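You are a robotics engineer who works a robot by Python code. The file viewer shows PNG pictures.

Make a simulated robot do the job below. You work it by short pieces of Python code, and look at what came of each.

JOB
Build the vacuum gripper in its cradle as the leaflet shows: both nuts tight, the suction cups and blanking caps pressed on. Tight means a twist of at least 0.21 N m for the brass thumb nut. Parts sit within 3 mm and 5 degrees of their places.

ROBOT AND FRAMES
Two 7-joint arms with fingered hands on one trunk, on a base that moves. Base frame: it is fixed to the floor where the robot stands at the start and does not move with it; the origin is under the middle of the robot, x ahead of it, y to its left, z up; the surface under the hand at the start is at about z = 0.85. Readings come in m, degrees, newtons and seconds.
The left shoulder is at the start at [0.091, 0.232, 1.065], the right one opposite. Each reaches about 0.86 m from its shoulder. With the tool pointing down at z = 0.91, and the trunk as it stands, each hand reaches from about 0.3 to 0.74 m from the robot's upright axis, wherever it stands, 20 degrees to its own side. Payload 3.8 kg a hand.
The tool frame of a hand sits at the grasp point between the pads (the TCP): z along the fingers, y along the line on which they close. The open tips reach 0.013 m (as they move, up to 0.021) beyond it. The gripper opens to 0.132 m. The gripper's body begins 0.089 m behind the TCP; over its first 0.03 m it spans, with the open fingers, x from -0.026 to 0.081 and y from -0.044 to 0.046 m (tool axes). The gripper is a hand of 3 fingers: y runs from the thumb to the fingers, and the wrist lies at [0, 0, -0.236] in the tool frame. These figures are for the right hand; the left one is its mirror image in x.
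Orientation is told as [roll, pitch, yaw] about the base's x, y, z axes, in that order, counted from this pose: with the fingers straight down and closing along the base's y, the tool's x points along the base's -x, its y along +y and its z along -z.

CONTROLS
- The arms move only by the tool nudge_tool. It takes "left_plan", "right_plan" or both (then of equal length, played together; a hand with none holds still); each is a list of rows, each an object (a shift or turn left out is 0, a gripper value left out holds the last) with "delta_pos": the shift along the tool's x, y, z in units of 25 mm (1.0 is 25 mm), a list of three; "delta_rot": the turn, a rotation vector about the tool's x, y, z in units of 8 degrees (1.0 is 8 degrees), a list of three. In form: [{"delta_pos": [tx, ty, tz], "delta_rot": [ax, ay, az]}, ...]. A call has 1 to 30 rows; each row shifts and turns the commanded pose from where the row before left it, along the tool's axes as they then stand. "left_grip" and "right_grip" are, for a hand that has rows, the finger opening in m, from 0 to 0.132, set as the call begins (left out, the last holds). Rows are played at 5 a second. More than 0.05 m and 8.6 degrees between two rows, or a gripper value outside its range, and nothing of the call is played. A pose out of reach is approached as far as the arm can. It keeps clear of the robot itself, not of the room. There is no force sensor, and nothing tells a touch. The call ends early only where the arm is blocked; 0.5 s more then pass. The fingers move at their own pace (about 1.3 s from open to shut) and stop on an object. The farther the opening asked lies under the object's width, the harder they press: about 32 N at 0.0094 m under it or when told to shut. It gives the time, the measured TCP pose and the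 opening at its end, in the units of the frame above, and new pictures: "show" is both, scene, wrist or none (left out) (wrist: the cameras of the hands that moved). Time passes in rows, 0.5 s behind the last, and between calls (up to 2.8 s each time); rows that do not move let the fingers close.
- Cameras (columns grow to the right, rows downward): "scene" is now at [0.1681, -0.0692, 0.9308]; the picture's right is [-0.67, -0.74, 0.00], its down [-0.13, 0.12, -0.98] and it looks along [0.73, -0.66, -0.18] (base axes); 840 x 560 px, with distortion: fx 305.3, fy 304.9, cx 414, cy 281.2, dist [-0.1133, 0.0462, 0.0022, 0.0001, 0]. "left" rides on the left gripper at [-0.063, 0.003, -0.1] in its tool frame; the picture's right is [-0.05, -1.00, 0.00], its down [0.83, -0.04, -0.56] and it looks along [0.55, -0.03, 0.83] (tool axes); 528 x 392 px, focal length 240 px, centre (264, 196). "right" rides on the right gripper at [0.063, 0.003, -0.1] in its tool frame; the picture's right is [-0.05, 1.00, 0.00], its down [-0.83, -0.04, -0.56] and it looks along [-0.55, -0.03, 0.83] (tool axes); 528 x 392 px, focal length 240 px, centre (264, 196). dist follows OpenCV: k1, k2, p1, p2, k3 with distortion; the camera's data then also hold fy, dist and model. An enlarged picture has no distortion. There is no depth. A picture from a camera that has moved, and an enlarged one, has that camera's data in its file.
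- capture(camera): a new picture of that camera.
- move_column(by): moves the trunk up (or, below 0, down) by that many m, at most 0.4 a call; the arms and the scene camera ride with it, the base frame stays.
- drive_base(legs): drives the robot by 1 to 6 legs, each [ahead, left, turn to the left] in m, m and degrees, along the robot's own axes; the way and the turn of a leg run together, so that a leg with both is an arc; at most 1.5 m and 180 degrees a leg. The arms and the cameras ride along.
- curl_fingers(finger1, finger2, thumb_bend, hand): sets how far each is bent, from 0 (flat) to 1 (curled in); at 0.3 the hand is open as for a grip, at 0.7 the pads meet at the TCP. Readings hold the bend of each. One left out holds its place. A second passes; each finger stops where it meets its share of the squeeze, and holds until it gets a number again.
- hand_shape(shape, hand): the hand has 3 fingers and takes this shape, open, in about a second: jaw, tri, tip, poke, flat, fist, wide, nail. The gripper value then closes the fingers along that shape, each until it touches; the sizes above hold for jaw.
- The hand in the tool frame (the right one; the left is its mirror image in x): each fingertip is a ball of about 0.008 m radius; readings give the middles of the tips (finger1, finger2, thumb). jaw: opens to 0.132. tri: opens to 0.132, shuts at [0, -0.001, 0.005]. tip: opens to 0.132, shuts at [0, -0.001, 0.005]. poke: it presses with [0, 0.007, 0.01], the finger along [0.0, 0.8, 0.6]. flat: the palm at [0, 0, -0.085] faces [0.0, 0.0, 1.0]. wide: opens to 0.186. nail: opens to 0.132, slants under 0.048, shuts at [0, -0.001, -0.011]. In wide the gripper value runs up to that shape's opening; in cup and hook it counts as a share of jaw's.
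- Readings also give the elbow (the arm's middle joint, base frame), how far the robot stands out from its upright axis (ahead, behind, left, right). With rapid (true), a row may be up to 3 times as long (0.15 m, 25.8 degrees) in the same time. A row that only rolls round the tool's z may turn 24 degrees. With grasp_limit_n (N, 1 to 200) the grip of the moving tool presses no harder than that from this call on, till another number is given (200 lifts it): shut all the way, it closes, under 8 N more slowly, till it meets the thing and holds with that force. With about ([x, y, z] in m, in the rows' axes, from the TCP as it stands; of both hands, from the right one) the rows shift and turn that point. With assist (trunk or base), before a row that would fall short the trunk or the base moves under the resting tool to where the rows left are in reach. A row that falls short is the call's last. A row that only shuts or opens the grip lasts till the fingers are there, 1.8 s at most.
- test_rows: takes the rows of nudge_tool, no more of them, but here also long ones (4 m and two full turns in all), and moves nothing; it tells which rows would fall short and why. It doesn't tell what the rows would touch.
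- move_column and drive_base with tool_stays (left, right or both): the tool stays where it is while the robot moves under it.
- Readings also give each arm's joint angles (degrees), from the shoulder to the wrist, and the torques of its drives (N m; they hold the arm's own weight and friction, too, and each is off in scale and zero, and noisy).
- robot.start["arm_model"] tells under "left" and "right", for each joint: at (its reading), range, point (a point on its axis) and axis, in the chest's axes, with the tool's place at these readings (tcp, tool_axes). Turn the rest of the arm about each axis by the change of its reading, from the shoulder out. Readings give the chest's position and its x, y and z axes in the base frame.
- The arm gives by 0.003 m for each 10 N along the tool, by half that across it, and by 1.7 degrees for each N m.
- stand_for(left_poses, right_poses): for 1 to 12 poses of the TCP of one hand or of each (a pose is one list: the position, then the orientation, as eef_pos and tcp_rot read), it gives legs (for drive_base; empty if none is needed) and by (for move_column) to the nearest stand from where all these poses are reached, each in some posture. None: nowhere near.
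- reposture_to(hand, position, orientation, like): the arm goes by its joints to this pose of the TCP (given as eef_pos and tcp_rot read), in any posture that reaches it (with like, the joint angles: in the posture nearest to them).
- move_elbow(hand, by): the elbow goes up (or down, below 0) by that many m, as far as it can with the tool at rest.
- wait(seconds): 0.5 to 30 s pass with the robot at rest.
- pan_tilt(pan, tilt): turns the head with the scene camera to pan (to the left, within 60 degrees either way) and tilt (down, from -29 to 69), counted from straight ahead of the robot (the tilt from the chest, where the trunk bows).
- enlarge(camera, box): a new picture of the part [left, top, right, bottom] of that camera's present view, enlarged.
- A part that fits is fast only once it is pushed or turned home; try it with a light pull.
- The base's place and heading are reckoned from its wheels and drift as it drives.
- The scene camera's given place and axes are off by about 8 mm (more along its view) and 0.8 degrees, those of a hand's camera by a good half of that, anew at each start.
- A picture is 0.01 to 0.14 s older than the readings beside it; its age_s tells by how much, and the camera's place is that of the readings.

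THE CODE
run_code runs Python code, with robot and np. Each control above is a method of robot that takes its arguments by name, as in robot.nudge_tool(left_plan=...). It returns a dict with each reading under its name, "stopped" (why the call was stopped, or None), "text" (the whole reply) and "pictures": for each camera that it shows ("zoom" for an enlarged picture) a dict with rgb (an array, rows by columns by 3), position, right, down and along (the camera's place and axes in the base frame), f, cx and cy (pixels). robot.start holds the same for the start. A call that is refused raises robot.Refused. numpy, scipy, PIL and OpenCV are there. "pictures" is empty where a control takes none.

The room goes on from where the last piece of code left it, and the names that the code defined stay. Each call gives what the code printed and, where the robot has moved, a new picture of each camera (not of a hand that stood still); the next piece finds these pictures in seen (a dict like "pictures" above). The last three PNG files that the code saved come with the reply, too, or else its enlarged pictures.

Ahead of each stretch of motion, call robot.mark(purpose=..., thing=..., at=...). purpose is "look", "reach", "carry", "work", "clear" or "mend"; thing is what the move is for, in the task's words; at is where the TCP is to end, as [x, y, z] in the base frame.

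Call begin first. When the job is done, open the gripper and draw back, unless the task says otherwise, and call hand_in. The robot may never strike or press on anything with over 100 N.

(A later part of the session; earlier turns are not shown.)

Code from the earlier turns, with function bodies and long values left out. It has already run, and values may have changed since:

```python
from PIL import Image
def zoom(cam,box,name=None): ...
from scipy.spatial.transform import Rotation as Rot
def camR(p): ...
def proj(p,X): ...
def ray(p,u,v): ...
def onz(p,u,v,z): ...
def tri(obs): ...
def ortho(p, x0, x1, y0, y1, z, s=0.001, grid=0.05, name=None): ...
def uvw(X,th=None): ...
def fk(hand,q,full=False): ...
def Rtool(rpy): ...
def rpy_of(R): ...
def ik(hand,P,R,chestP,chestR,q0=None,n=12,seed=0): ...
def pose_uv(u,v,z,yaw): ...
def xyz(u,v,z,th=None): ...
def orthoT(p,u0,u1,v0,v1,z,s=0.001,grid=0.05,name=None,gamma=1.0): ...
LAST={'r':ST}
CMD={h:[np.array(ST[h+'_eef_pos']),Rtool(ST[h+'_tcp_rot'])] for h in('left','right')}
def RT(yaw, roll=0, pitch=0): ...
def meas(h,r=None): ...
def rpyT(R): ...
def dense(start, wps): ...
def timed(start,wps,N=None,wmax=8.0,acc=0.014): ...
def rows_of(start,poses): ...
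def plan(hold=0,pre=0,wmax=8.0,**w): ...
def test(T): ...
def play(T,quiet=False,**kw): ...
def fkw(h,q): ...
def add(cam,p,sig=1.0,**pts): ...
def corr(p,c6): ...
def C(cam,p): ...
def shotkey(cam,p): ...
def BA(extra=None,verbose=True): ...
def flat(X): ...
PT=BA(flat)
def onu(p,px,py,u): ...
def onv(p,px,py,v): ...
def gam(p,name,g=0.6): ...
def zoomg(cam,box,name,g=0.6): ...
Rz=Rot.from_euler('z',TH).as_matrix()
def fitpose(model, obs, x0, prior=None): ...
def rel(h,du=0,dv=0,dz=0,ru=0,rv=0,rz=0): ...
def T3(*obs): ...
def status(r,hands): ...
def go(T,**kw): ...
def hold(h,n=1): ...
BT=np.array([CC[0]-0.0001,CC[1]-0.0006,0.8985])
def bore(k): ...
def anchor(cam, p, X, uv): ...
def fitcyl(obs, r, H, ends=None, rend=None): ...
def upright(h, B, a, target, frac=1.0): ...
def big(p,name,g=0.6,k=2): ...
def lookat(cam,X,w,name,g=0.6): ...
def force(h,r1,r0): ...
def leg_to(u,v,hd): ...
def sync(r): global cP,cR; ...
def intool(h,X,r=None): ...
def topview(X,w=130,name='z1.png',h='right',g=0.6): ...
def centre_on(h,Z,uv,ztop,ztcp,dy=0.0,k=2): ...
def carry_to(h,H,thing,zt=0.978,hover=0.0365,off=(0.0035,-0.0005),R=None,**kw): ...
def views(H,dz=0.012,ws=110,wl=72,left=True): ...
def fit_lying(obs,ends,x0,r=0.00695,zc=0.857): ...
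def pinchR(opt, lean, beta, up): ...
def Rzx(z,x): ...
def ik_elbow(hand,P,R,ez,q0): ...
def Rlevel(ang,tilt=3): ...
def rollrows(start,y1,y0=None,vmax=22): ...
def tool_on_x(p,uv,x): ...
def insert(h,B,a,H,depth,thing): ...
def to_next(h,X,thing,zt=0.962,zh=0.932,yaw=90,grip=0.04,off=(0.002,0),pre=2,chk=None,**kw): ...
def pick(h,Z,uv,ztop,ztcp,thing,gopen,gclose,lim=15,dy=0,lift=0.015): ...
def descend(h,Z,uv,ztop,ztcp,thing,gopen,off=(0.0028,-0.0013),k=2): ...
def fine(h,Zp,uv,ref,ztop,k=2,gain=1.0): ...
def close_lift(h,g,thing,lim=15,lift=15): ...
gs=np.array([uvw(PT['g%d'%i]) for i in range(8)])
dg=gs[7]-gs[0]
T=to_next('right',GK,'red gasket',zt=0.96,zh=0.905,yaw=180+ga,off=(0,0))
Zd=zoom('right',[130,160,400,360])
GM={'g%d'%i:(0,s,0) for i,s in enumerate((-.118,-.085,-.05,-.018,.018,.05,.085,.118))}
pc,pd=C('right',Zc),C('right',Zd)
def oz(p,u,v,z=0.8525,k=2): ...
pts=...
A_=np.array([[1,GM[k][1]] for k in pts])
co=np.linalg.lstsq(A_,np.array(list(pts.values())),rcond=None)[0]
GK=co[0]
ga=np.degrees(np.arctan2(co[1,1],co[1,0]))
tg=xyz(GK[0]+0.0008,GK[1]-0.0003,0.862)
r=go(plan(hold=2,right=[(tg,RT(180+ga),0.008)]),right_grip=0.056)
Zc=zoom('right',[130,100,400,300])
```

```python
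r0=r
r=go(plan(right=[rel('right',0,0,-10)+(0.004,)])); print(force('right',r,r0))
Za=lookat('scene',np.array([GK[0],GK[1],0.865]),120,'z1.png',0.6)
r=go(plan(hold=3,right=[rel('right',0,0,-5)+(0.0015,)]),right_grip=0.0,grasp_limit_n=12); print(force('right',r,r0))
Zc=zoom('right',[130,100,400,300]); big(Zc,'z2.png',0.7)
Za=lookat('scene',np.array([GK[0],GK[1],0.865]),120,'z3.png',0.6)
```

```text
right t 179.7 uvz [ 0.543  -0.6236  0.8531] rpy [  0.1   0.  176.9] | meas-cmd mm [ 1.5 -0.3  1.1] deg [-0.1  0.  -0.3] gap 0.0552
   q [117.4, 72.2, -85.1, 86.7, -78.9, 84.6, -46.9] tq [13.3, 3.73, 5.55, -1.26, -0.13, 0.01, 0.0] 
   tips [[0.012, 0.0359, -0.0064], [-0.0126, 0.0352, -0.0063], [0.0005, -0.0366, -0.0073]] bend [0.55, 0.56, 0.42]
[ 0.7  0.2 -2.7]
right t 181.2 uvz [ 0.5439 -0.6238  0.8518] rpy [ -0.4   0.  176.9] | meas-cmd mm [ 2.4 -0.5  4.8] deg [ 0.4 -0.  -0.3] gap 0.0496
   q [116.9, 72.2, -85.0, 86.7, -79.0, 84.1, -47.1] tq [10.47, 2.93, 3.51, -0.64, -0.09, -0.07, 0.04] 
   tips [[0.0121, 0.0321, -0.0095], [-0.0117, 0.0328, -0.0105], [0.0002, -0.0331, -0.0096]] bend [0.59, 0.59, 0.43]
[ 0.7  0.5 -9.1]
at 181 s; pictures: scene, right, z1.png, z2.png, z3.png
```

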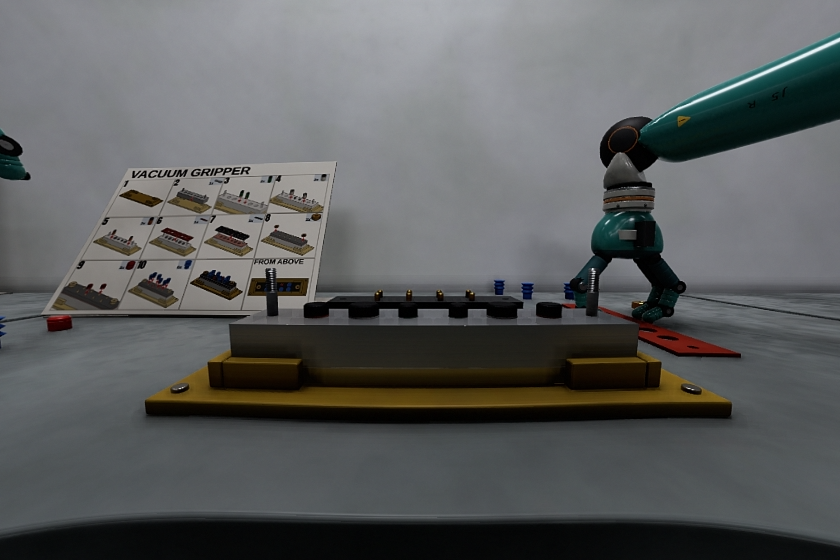

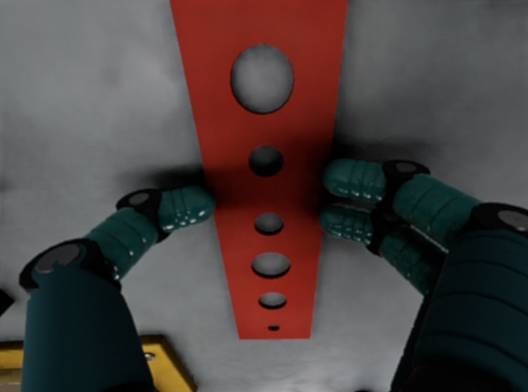

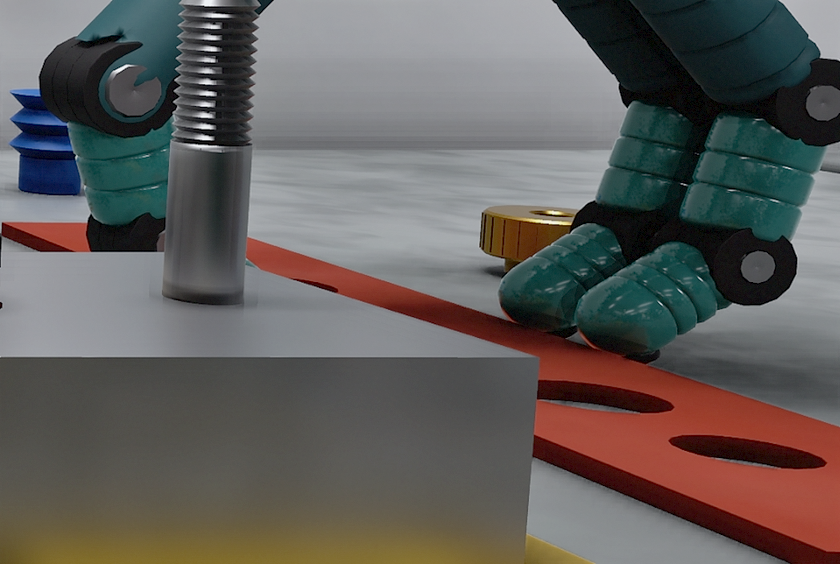

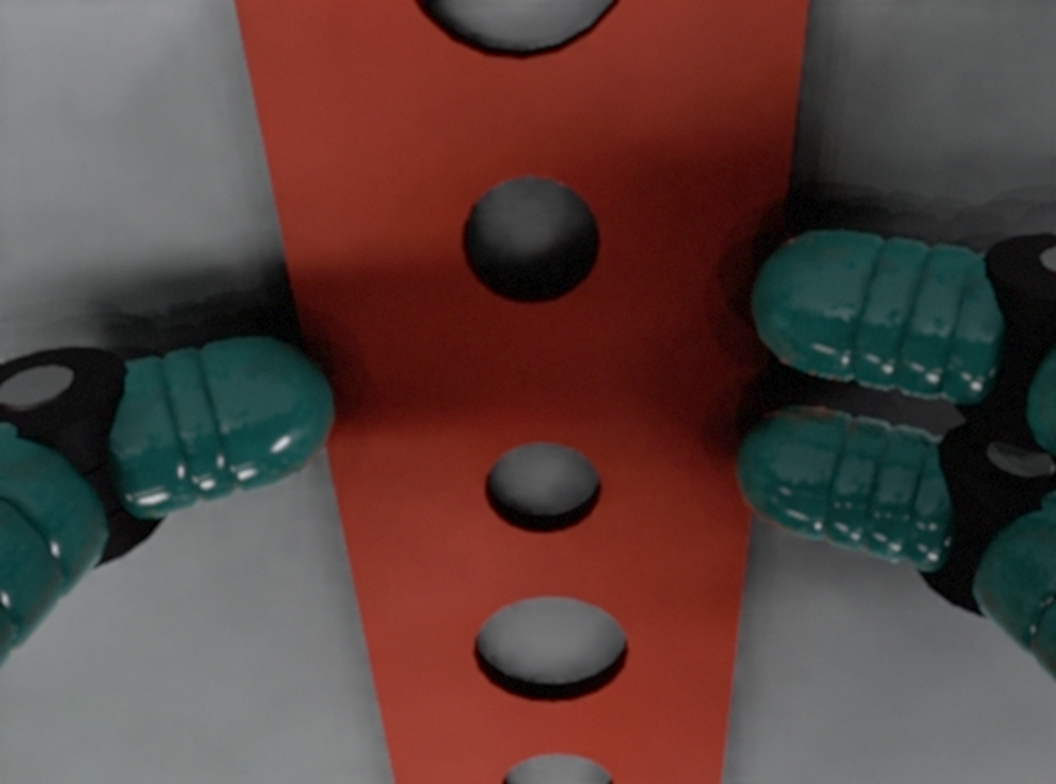

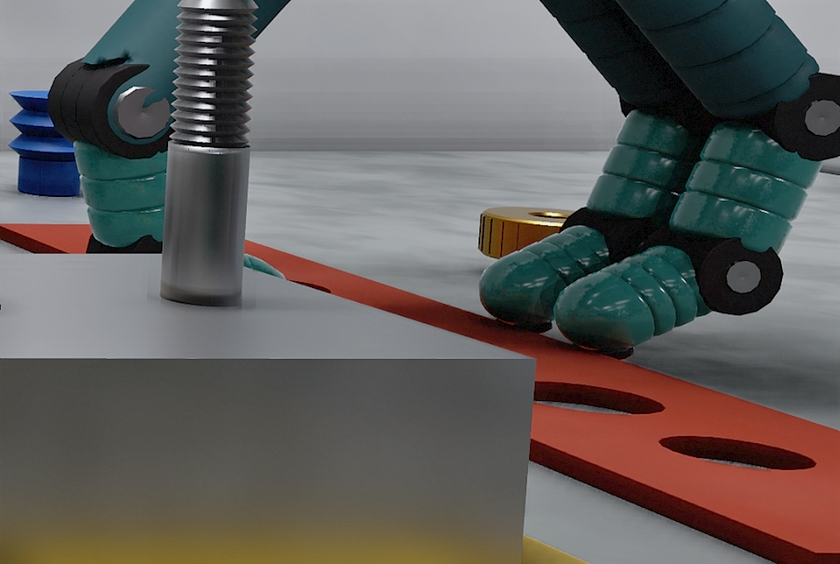

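```python
robot.mark(purpose='carry',thing='red gasket',at=list(CMD['right'][0]+[0,0,0.016]))
r=go(plan(right=[rel('right',0,0,16)+(0.005,)])); print(force('right',r,r0))
Zc=zoom('right',[130,100,400,300]); big(Zc,'z2.png',0.7)
Za=lookat('scene',np.array([GK[0],GK[1],0.865]),120,'z3.png',0.6)
```

```text
right t 182.5 uvz [ 0.5428 -0.6234  0.862 ] rpy [ -0.1  -0.1 176.8] | meas-cmd mm [ 1.3 -0.1 -1. ] deg [ 0.1 -0.1 -0.2] gap 0.0496
   q [118.0, 72.4, -84.5, 86.5, -78.6, 85.9, -47.0] tq [15.47, 4.24, 6.28, -1.35, 0.0, 0.19, 0.05] 
   tips [[0.0121, 0.0321, -0.0095], [-0.0113, 0.0314, -0.01], [0.0009, -0.0335, -0.0117]] bend [0.59, 0.59, 0.42]
[-0.2  0.   1.1]
at 182 s; pictures: scene, right, z2.png, z3.png
```

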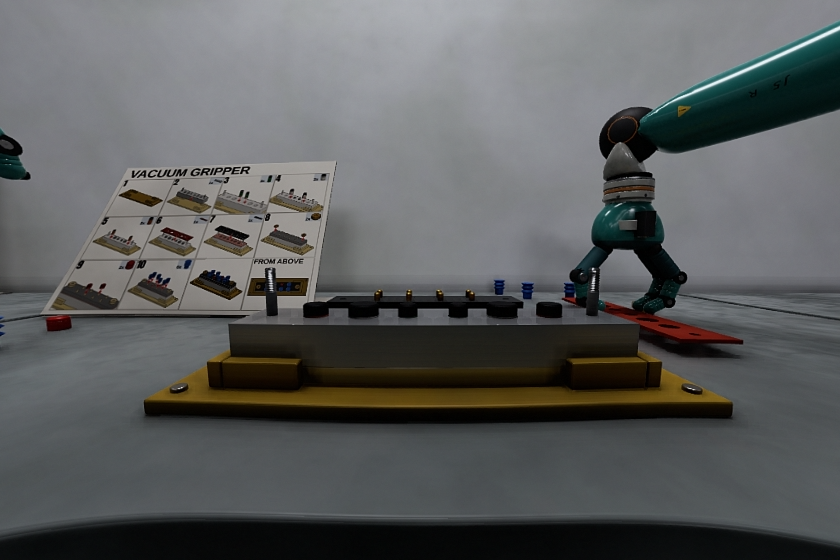

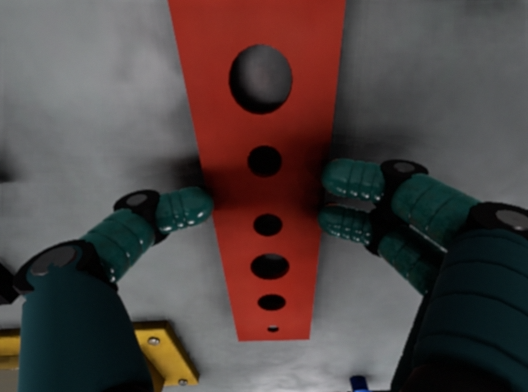

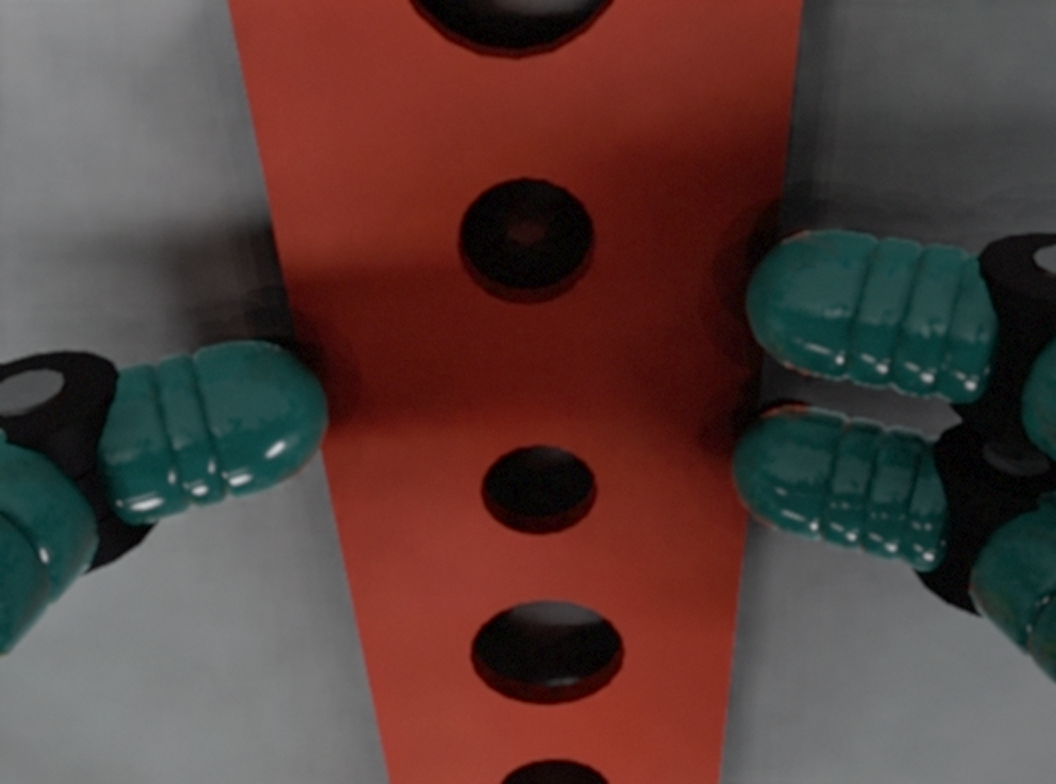

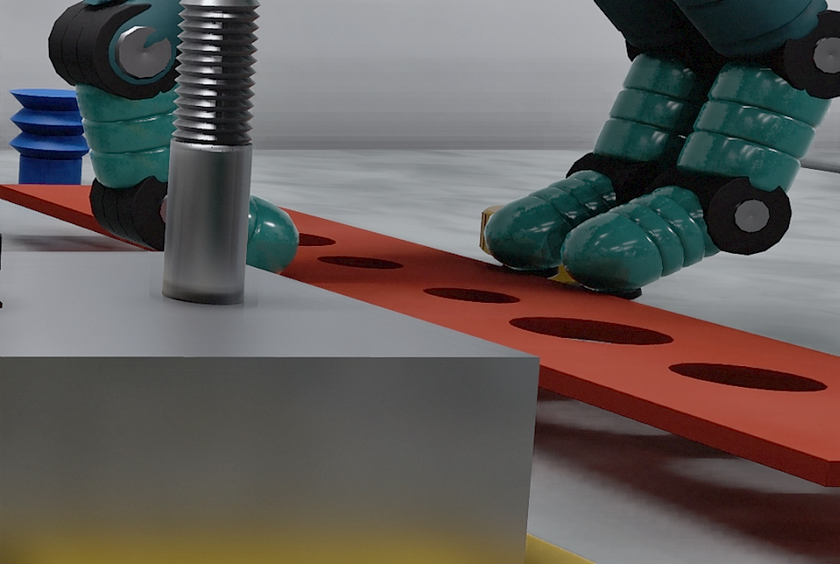

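```python
P=uvw(CMD['right'][0]); R=CMD['right'][1]; tg=xyz(BT[0]-0.002,BT[1]-0.0005,0.9415)
robot.mark(purpose='carry',thing='red gasket',at=list(tg))
T=plan(wmax=7,right=[(xyz(P[0],P[1],0.955),RT(170),0.025,0.03),(xyz(BT[0]-0.002,BT[1]-0.0005,0.96),RT(90),0.03,0.012),(tg,RT(90),0.008)]); print(len(T['right']))
r=go(T)
Za=lookat('scene',bore('sL'),120,'z1.png',0.6); Zb=lookat('scene',bore('sR'),120,'z2.png',0.6); Zl=lookat('left',bore('sL'),80,'z3.png',0.6)
```

```text
19
right t 186.7 uvz [ 0.3628 -0.3528  0.9426] rpy [ 0.   0.  90.3] | meas-cmd mm [1.1 0.9 1.1] deg [ 0.   0.  -0.3] gap 0.0496
   q [143.2, 48.5, -87.9, 110.5, -64.2, 81.2, 89.1] tq [13.89, 3.87, 5.62, -2.54, 0.0, 0.13, -0.01] 
   tips [[0.0121, 0.0321, -0.0095], [-0.0113, 0.0314, -0.01], [0.0009, -0.0335, -0.0117]] bend [0.59, 0.59, 0.42]
at 187 s; pictures: scene, right, z1.png, z2.png, z3.png
```

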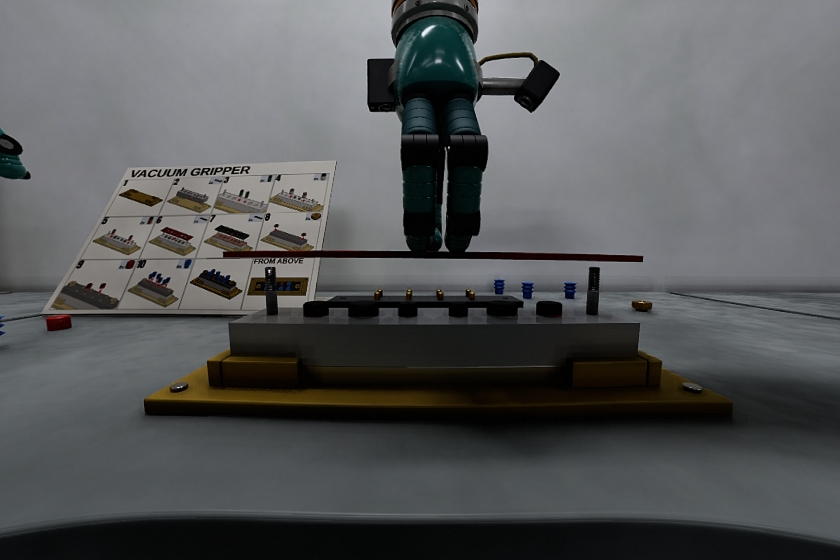

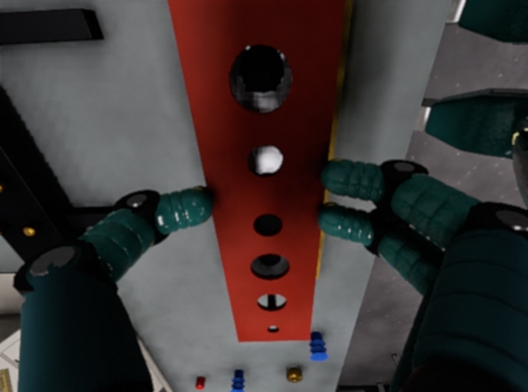

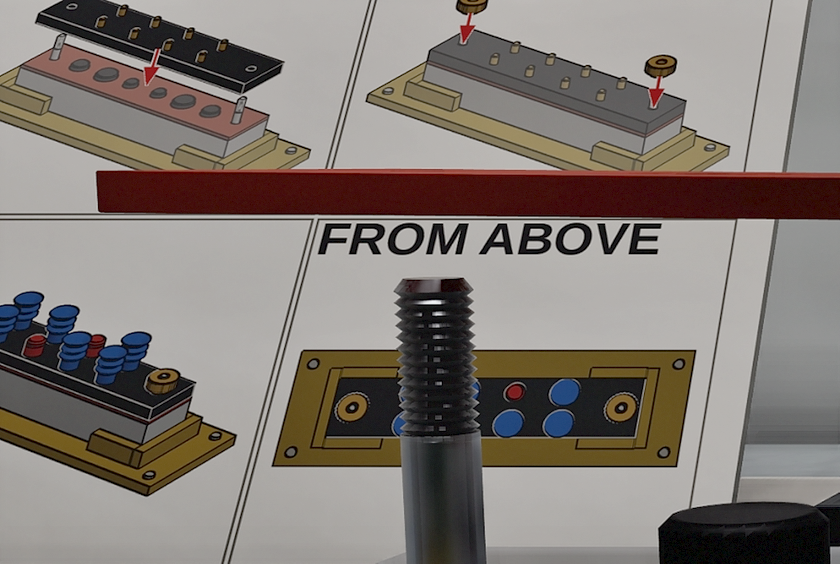

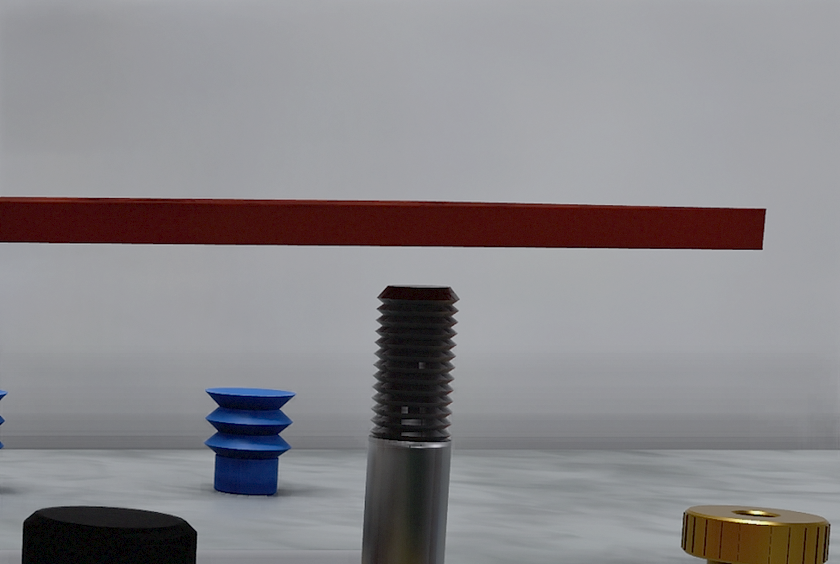

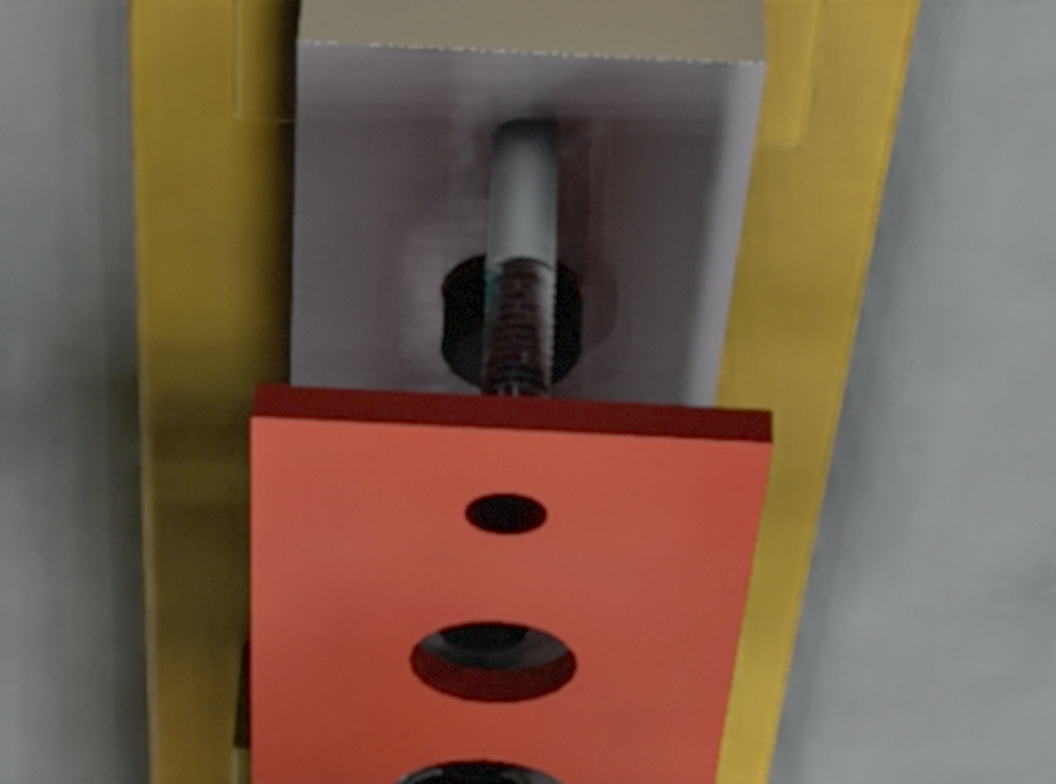

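```python
pa=anchor('scene',Za,bore('sL'),(432.5,279)); pb=anchor('scene',Zb,bore('sR'),(420,286.5))
pl=anchor('left',Zl,(bore('cLN')+bore('cLF'))/2,((299+765)/4,(43+63)/4))
print([2*proj(pl,xyz(*bore(k))) for k in('cLN','cLF','sL')],2*proj(pl,xyz(*(bore('sL')-[0,0,0.0347]))))
GMm={'tLN':(-.028,.135,0),'tRN':(-.028,-.135,0),'tLF':(.028,.135,0),'bLN':(-.028,.135,-.0035),'bRN':(-.028,-.135,-.0035),'bLF':(.028,.135,-.0035),'s':(0,.118,0),'h1':(0,.085,0)}
obs=[(pa,dict(tLN=(97,171),bLN=(99,212))),(pb,dict(tRN=(766.5,209),bRN=(763,249.5))),(pl,dict(tLN=(252/2,416/2),tLF=(772/2,442/2),bLN=(258/2,384/2),bLF=(771/2,411/2),s=(506/2,513.5/2),h1=(494/2,662/2)))]
x,e=fitpose(GMm,obs,[BT[0],BT[1],0.942,0,0,0]); print(((x[:3]-BT)*1000).round(2),x[3:].round(2),e)
Rg=Rot.from_rotvec(np.radians(x[3:])).as_matrix()
for s in(1,-1): print(((x[:3]+Rg@[0,s*.118,-0.0035]-bore('sL' if s>0 else 'sR'))*1000).round(2))
```

```text
anchor scene [-0.1  0.2 -0.5]
anchor scene [ 0.6  1.  -0.3]
anchor left [ 1.2  1.2 -1.7]
[array([296.7384,  41.9543]), array([765.8907,  63.9813]), array([514.164, 414.35 ])] [524.6319 138.7096]
[ 0.17  0.55 44.95] [ 0.61 -0.55  0.3 ] [-0.2  2.3 -0.  -1.7 -0.   2.1  0.1 -2.1 -0.7  0.4  1.2  0.2 -1.8  0.5  1.3 -0.3  0.2 -0.2  0.1  0.3]
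[-0.43  0.58  8.  ]
[0.84 0.59 5.5 ]
at 187 s; pictures: none, as the robot has not moved
```

```python
def correct(h,x,target):
    P,R=CMD[h]; Q=Rz@Rot.from_rotvec(-np.radians(x[3:])).as_matrix()@Rz.T
    return xyz(*target)+Q@(P-xyz(*x[:3])),Q@R
b=correct('right',x,BT+[0,0,0.0347+0.0032+0.0015])
r=go(plan(right=[b+(0.002,)]))
Za=lookat('scene',bore('sL'),120,'z1.png',0.6); Zb=lookat('scene',bore('sR'),120,'z2.png',0.6); Zl=lookat('left',bore('sL'),80,'z3.png',0.6)
```

```text
right t 187.6 uvz [ 0.3633 -0.3542  0.9367] rpy [ 0.4  0.5 89.8] | meas-cmd mm [1.7 0.  0.7] deg [ 0.1 -0.1 -0.1] gap 0.0496
   q [142.7, 48.1, -88.3, 110.4, -64.4, 81.2, 89.5] tq [13.49, 3.41, 5.38, -2.35, -0.08, 0.05, 0.09] 
   tips [[0.0121, 0.0321, -0.0095], [-0.0129, 0.0325, -0.0102], [0.0009, -0.0335, -0.0117]] bend [0.59, 0.59, 0.42]
at 188 s; pictures: scene, right, z1.png, z2.png, z3.png
```

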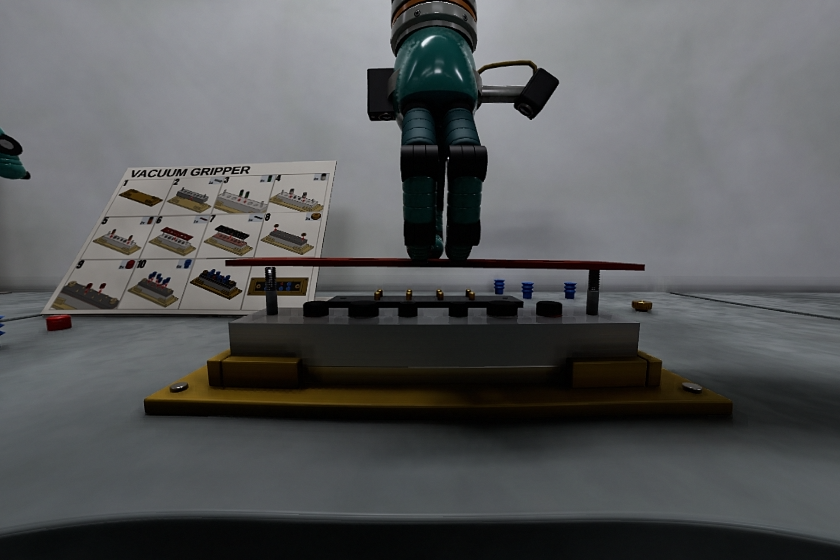

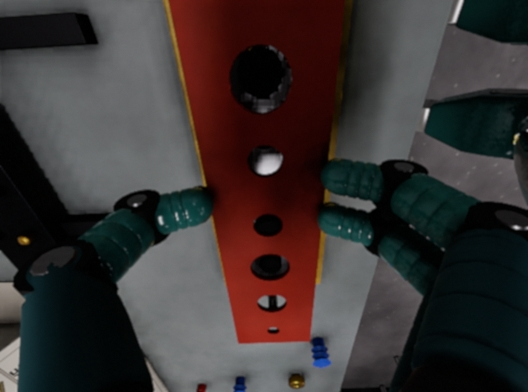

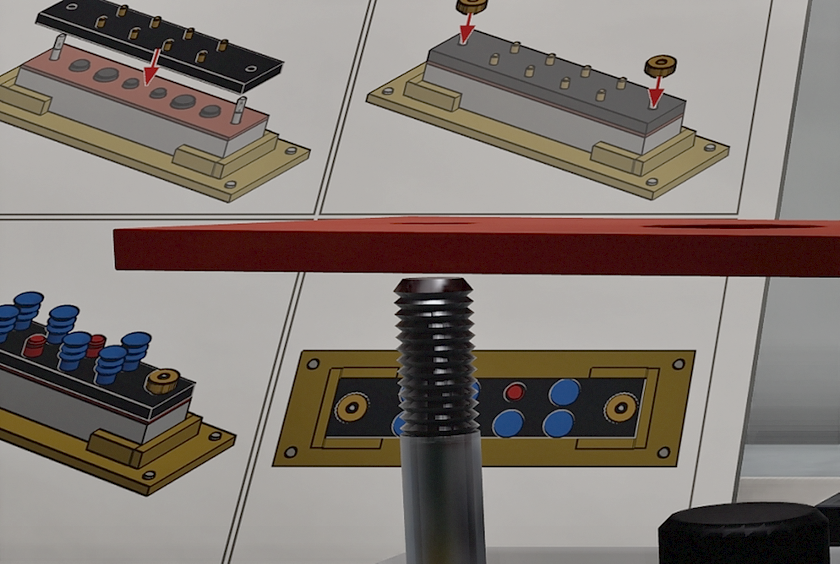

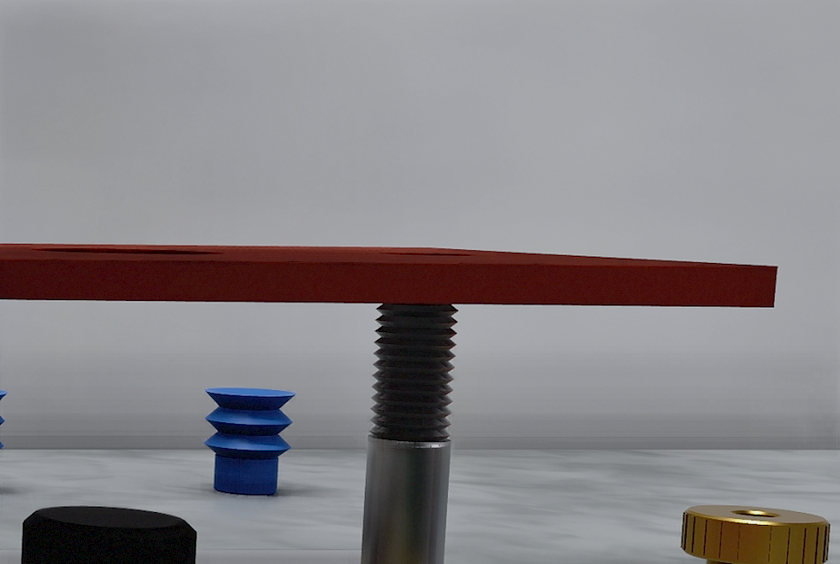

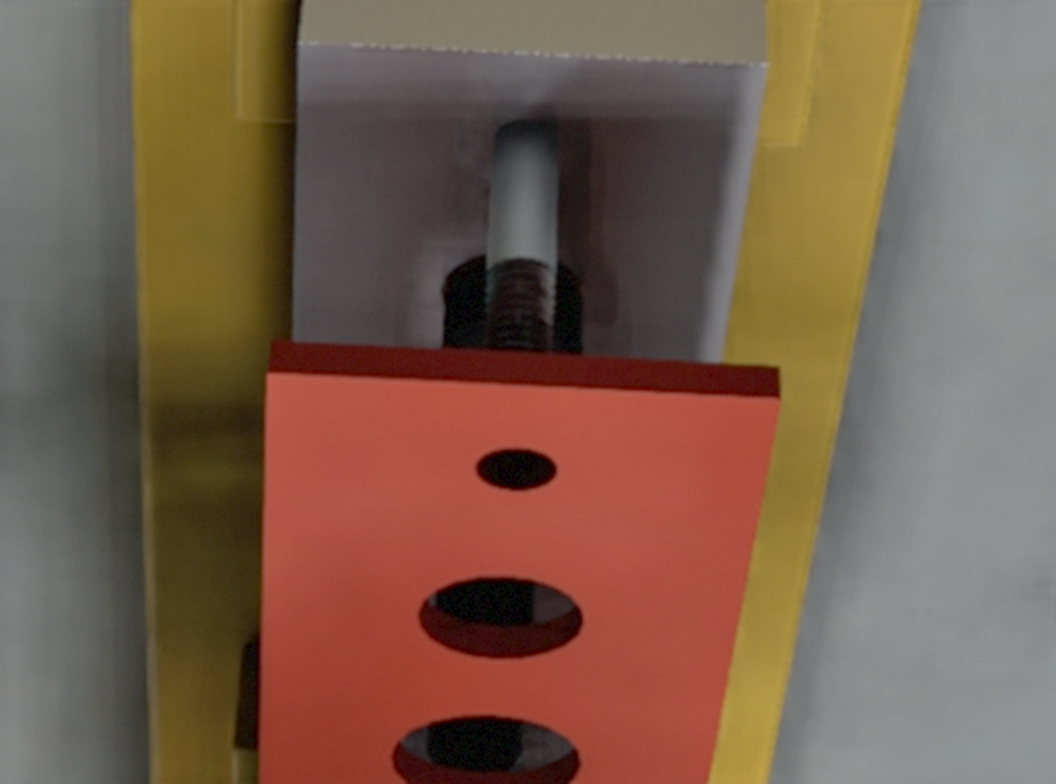

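```python
pa=anchor('scene',Za,bore('sL'),(432.5,279)); pb=anchor('scene',Zb,bore('sR'),(420,286.5))
pl=anchor('left',Zl,(bore('cLN')+bore('cLF'))/2,((300+766)/4,(44+64)/4))
for k in('bLN','bRN','bLF'): GMm[k]=GMm[k][:2]+(-0.0031,)
obs=[(pa,dict(tLN=(113,229),bLN=(115,270))),(pb,dict(tRN=(777.5,267),bRN=(774.5,307.5))),(pl,dict(tLN=(267/2,372/2),tLF=(779/2,397/2),bLN=(272/2,341/2),bLF=(779/2,367/2),s=(516.5/2,469.5/2),h1=(501/2,617/2)))]
x,e=fitpose(GMm,obs,[BT[0],BT[1],0.938,0,0,0]); print(((x[:3]-BT)*1000).round(2),x[3:].round(2),e)
Rg=Rot.from_rotvec(np.radians(x[3:])).as_matrix()
for s in(1,-1): print(((x[:3]+Rg@[0,s*.118,-0.0031]-bore('sL' if s>0 else 'sR'))*1000).round(2))
```

```text
anchor scene [-0.1  0.2 -0.5]
anchor scene [ 0.6  1.  -0.3]
anchor left [ 1.2  1.3 -1.8]
[ 0.06 -0.26 39.15] [ 0.62 -0.38 -0.14] [ 0.1  4.1  0.  -4.4  0.   4.2  0.1 -4.2 -0.6 -0.9  1.1 -0.2 -1.5  0.9  0.8  1.  -0.2 -1.3  0.2 -0.3]
[ 0.36 -0.23  2.63]
[-0.19 -0.21  0.06]
at 188 s; pictures: none, as the robot has not moved
```

```python
b=rel('right',0,0.2,-34.5,-0.6,0.3,0.1)
robot.mark(purpose='carry',thing='red gasket',at=list(b[0]))
r0=r
r=go(plan(right=[rel('right',0,0.2,-6,-0.6,0.3,0.1)+(0.002,0.001),b+(0.004,)])); print(force('right',r,r0))
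Za=zoomg('scene',[215,255,440,350],'z1.png'); Zb=zoomg('scene',[430,255,655,350],'z2.png')
```

```text
right t 190.2 uvz [ 0.3639 -0.3537  0.9019] rpy [ 0.9  1.  89.9] | meas-cmd mm [2.3 0.4 0.4] deg [-0.1 -0.2 -0.1] gap 0.0497
   q [139.7, 46.6, -90.3, 111.4, -67.9, 78.6, 90.8] tq [14.13, 3.47, 5.49, -2.26, -0.01, 0.13, 0.1] 
   tips [[0.0117, 0.0312, -0.0092], [-0.0129, 0.0325, -0.0102], [0.0009, -0.0335, -0.0117]] bend [0.59, 0.59, 0.42]
[-0.3 -0.4  1. ]
at 190 s; pictures: scene, right, z1.png, z2.png
```

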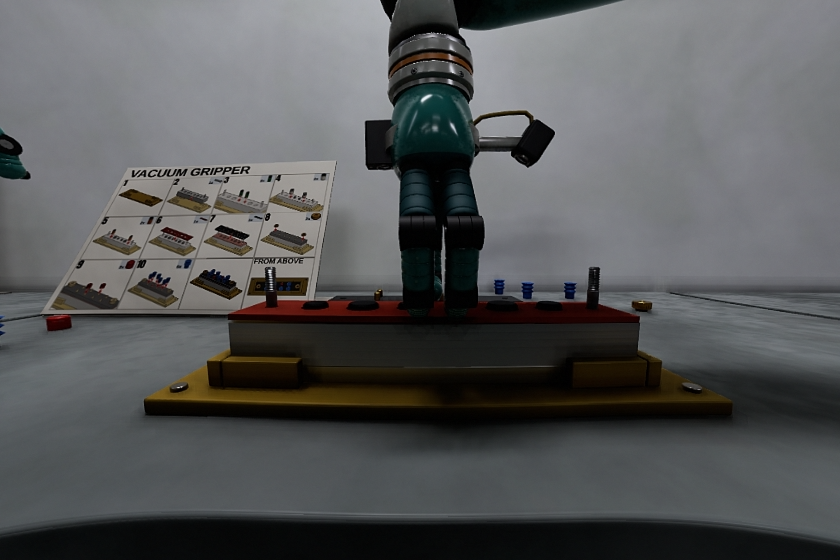

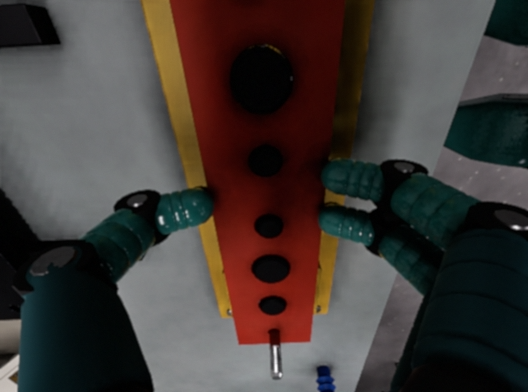

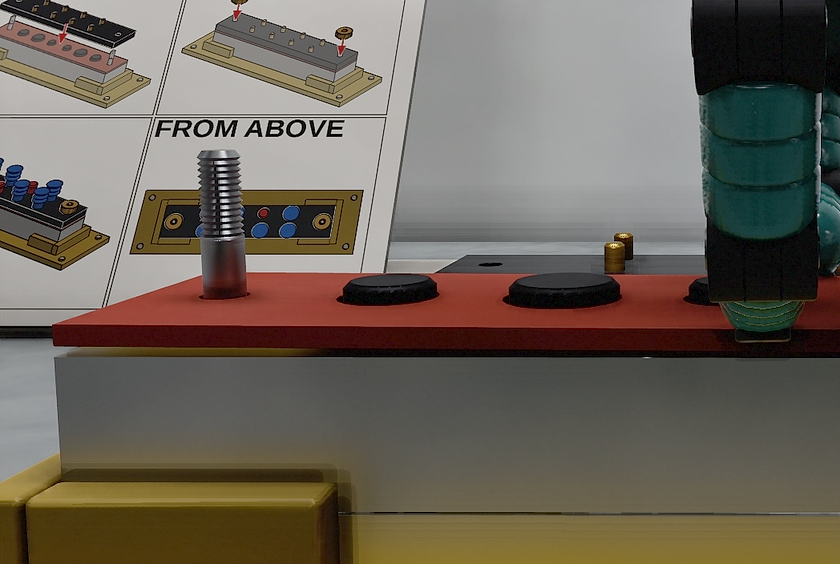

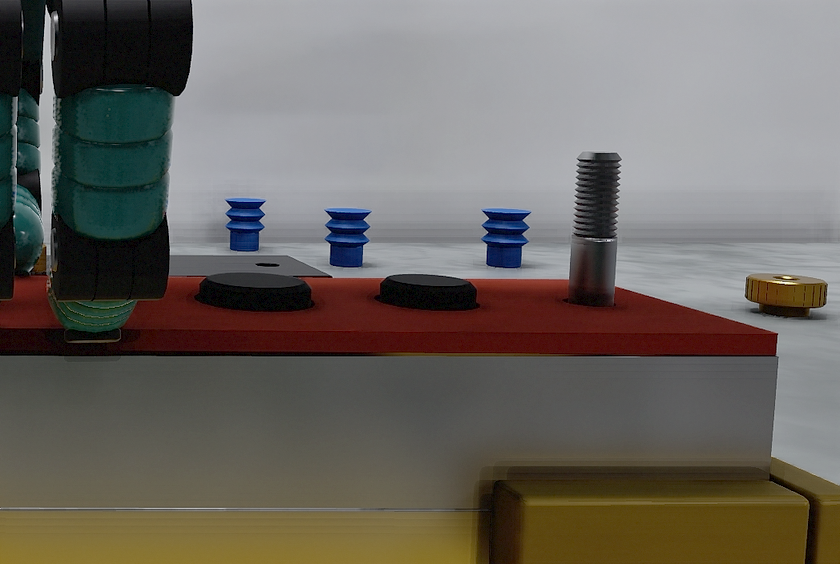

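```python
p=robot.capture(camera='scene')['pictures']['scene']
Image.fromarray(p['rgb']).save('s.png')
p=robot.capture(camera='right')['pictures']['right']; big(p,'r.png')
p=robot.capture(camera='left')['pictures']['left']; big(p,'l.png')
```

```text
at 190 s; pictures: s.png, r.png, l.png
```

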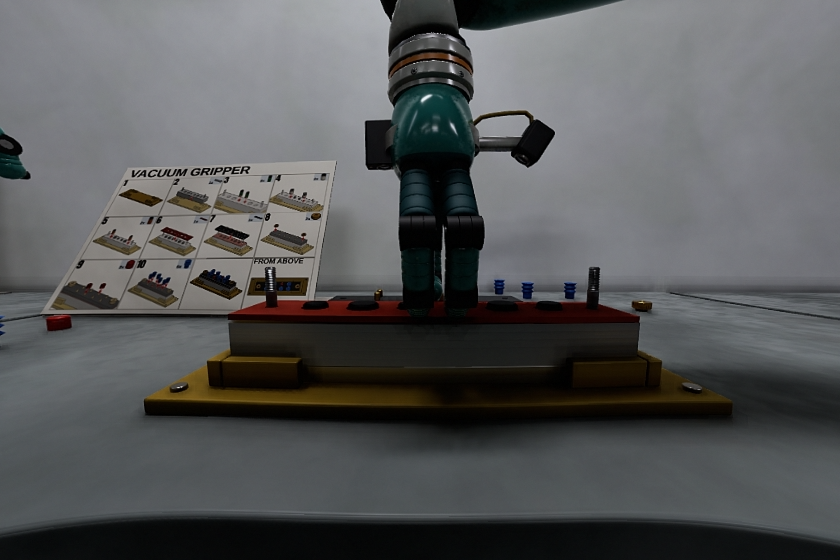

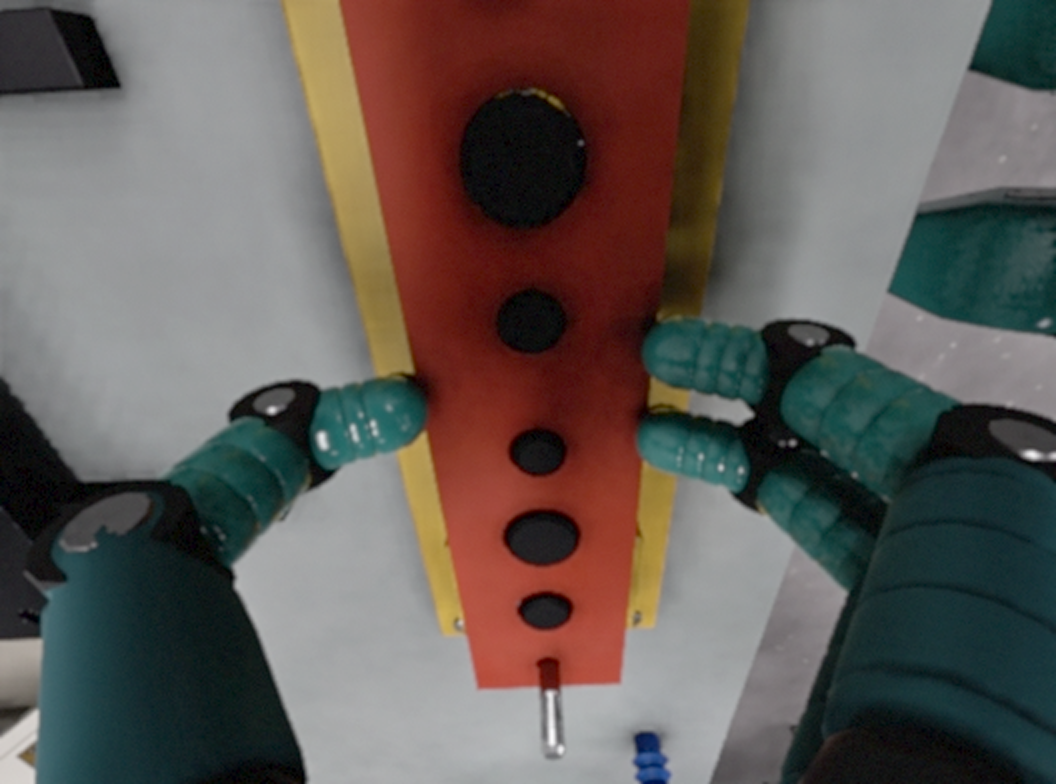

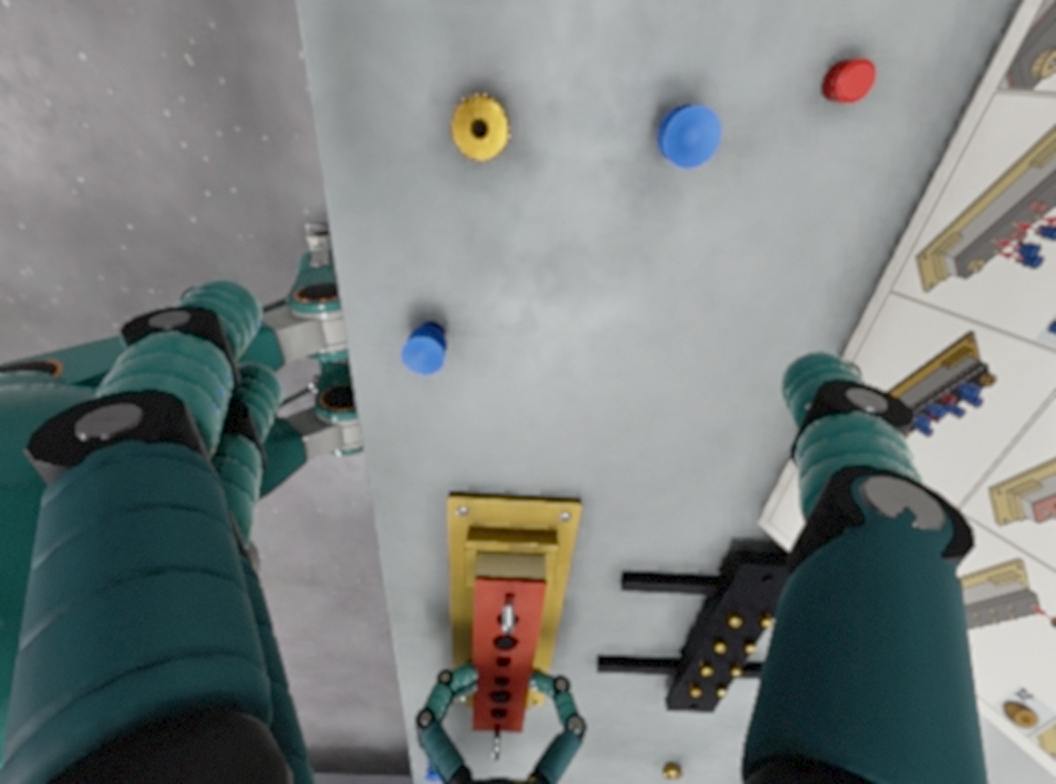

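```python
robot.mark(purpose='clear',thing='gasket',at=list(CMD['right'][0]))
r=robot.hand_shape(shape='jaw',hand='right'); LAST['r']=r; status(r,['right'])
Za=lookat('scene',np.array([0.336,-0.3532+0.075,0.90]),240,'z1.png',0.5)
Zb=lookat('scene',np.array([0.336,-0.3532-0.075,0.90]),240,'z2.png',0.5)
p=robot.capture(camera='right')['pictures']['right']; big(p,'r.png')
```

```text
right t 191.1 uvz [ 0.3638 -0.3537  0.9017] rpy [ 0.9  1.1 90. ] | meas-cmd mm [2.2 0.3 0.2] deg [-0.1 -0.1 -0.2] gap 0.1306
   q [139.7, 46.6, -90.3, 111.4, -67.9, 78.6, 90.8] tq [13.88, 3.56, 5.4, -1.96, 0.03, 0.13, 0.06] 
   tips [[0.0123, 0.0698, 0.006], [-0.0117, 0.0737, 0.0048], [0.0009, -0.073, 0.0054]] bend [0.32, 0.3, 0.31]
at 191 s; pictures: scene, right, z1.png, z2.png, r.png
```

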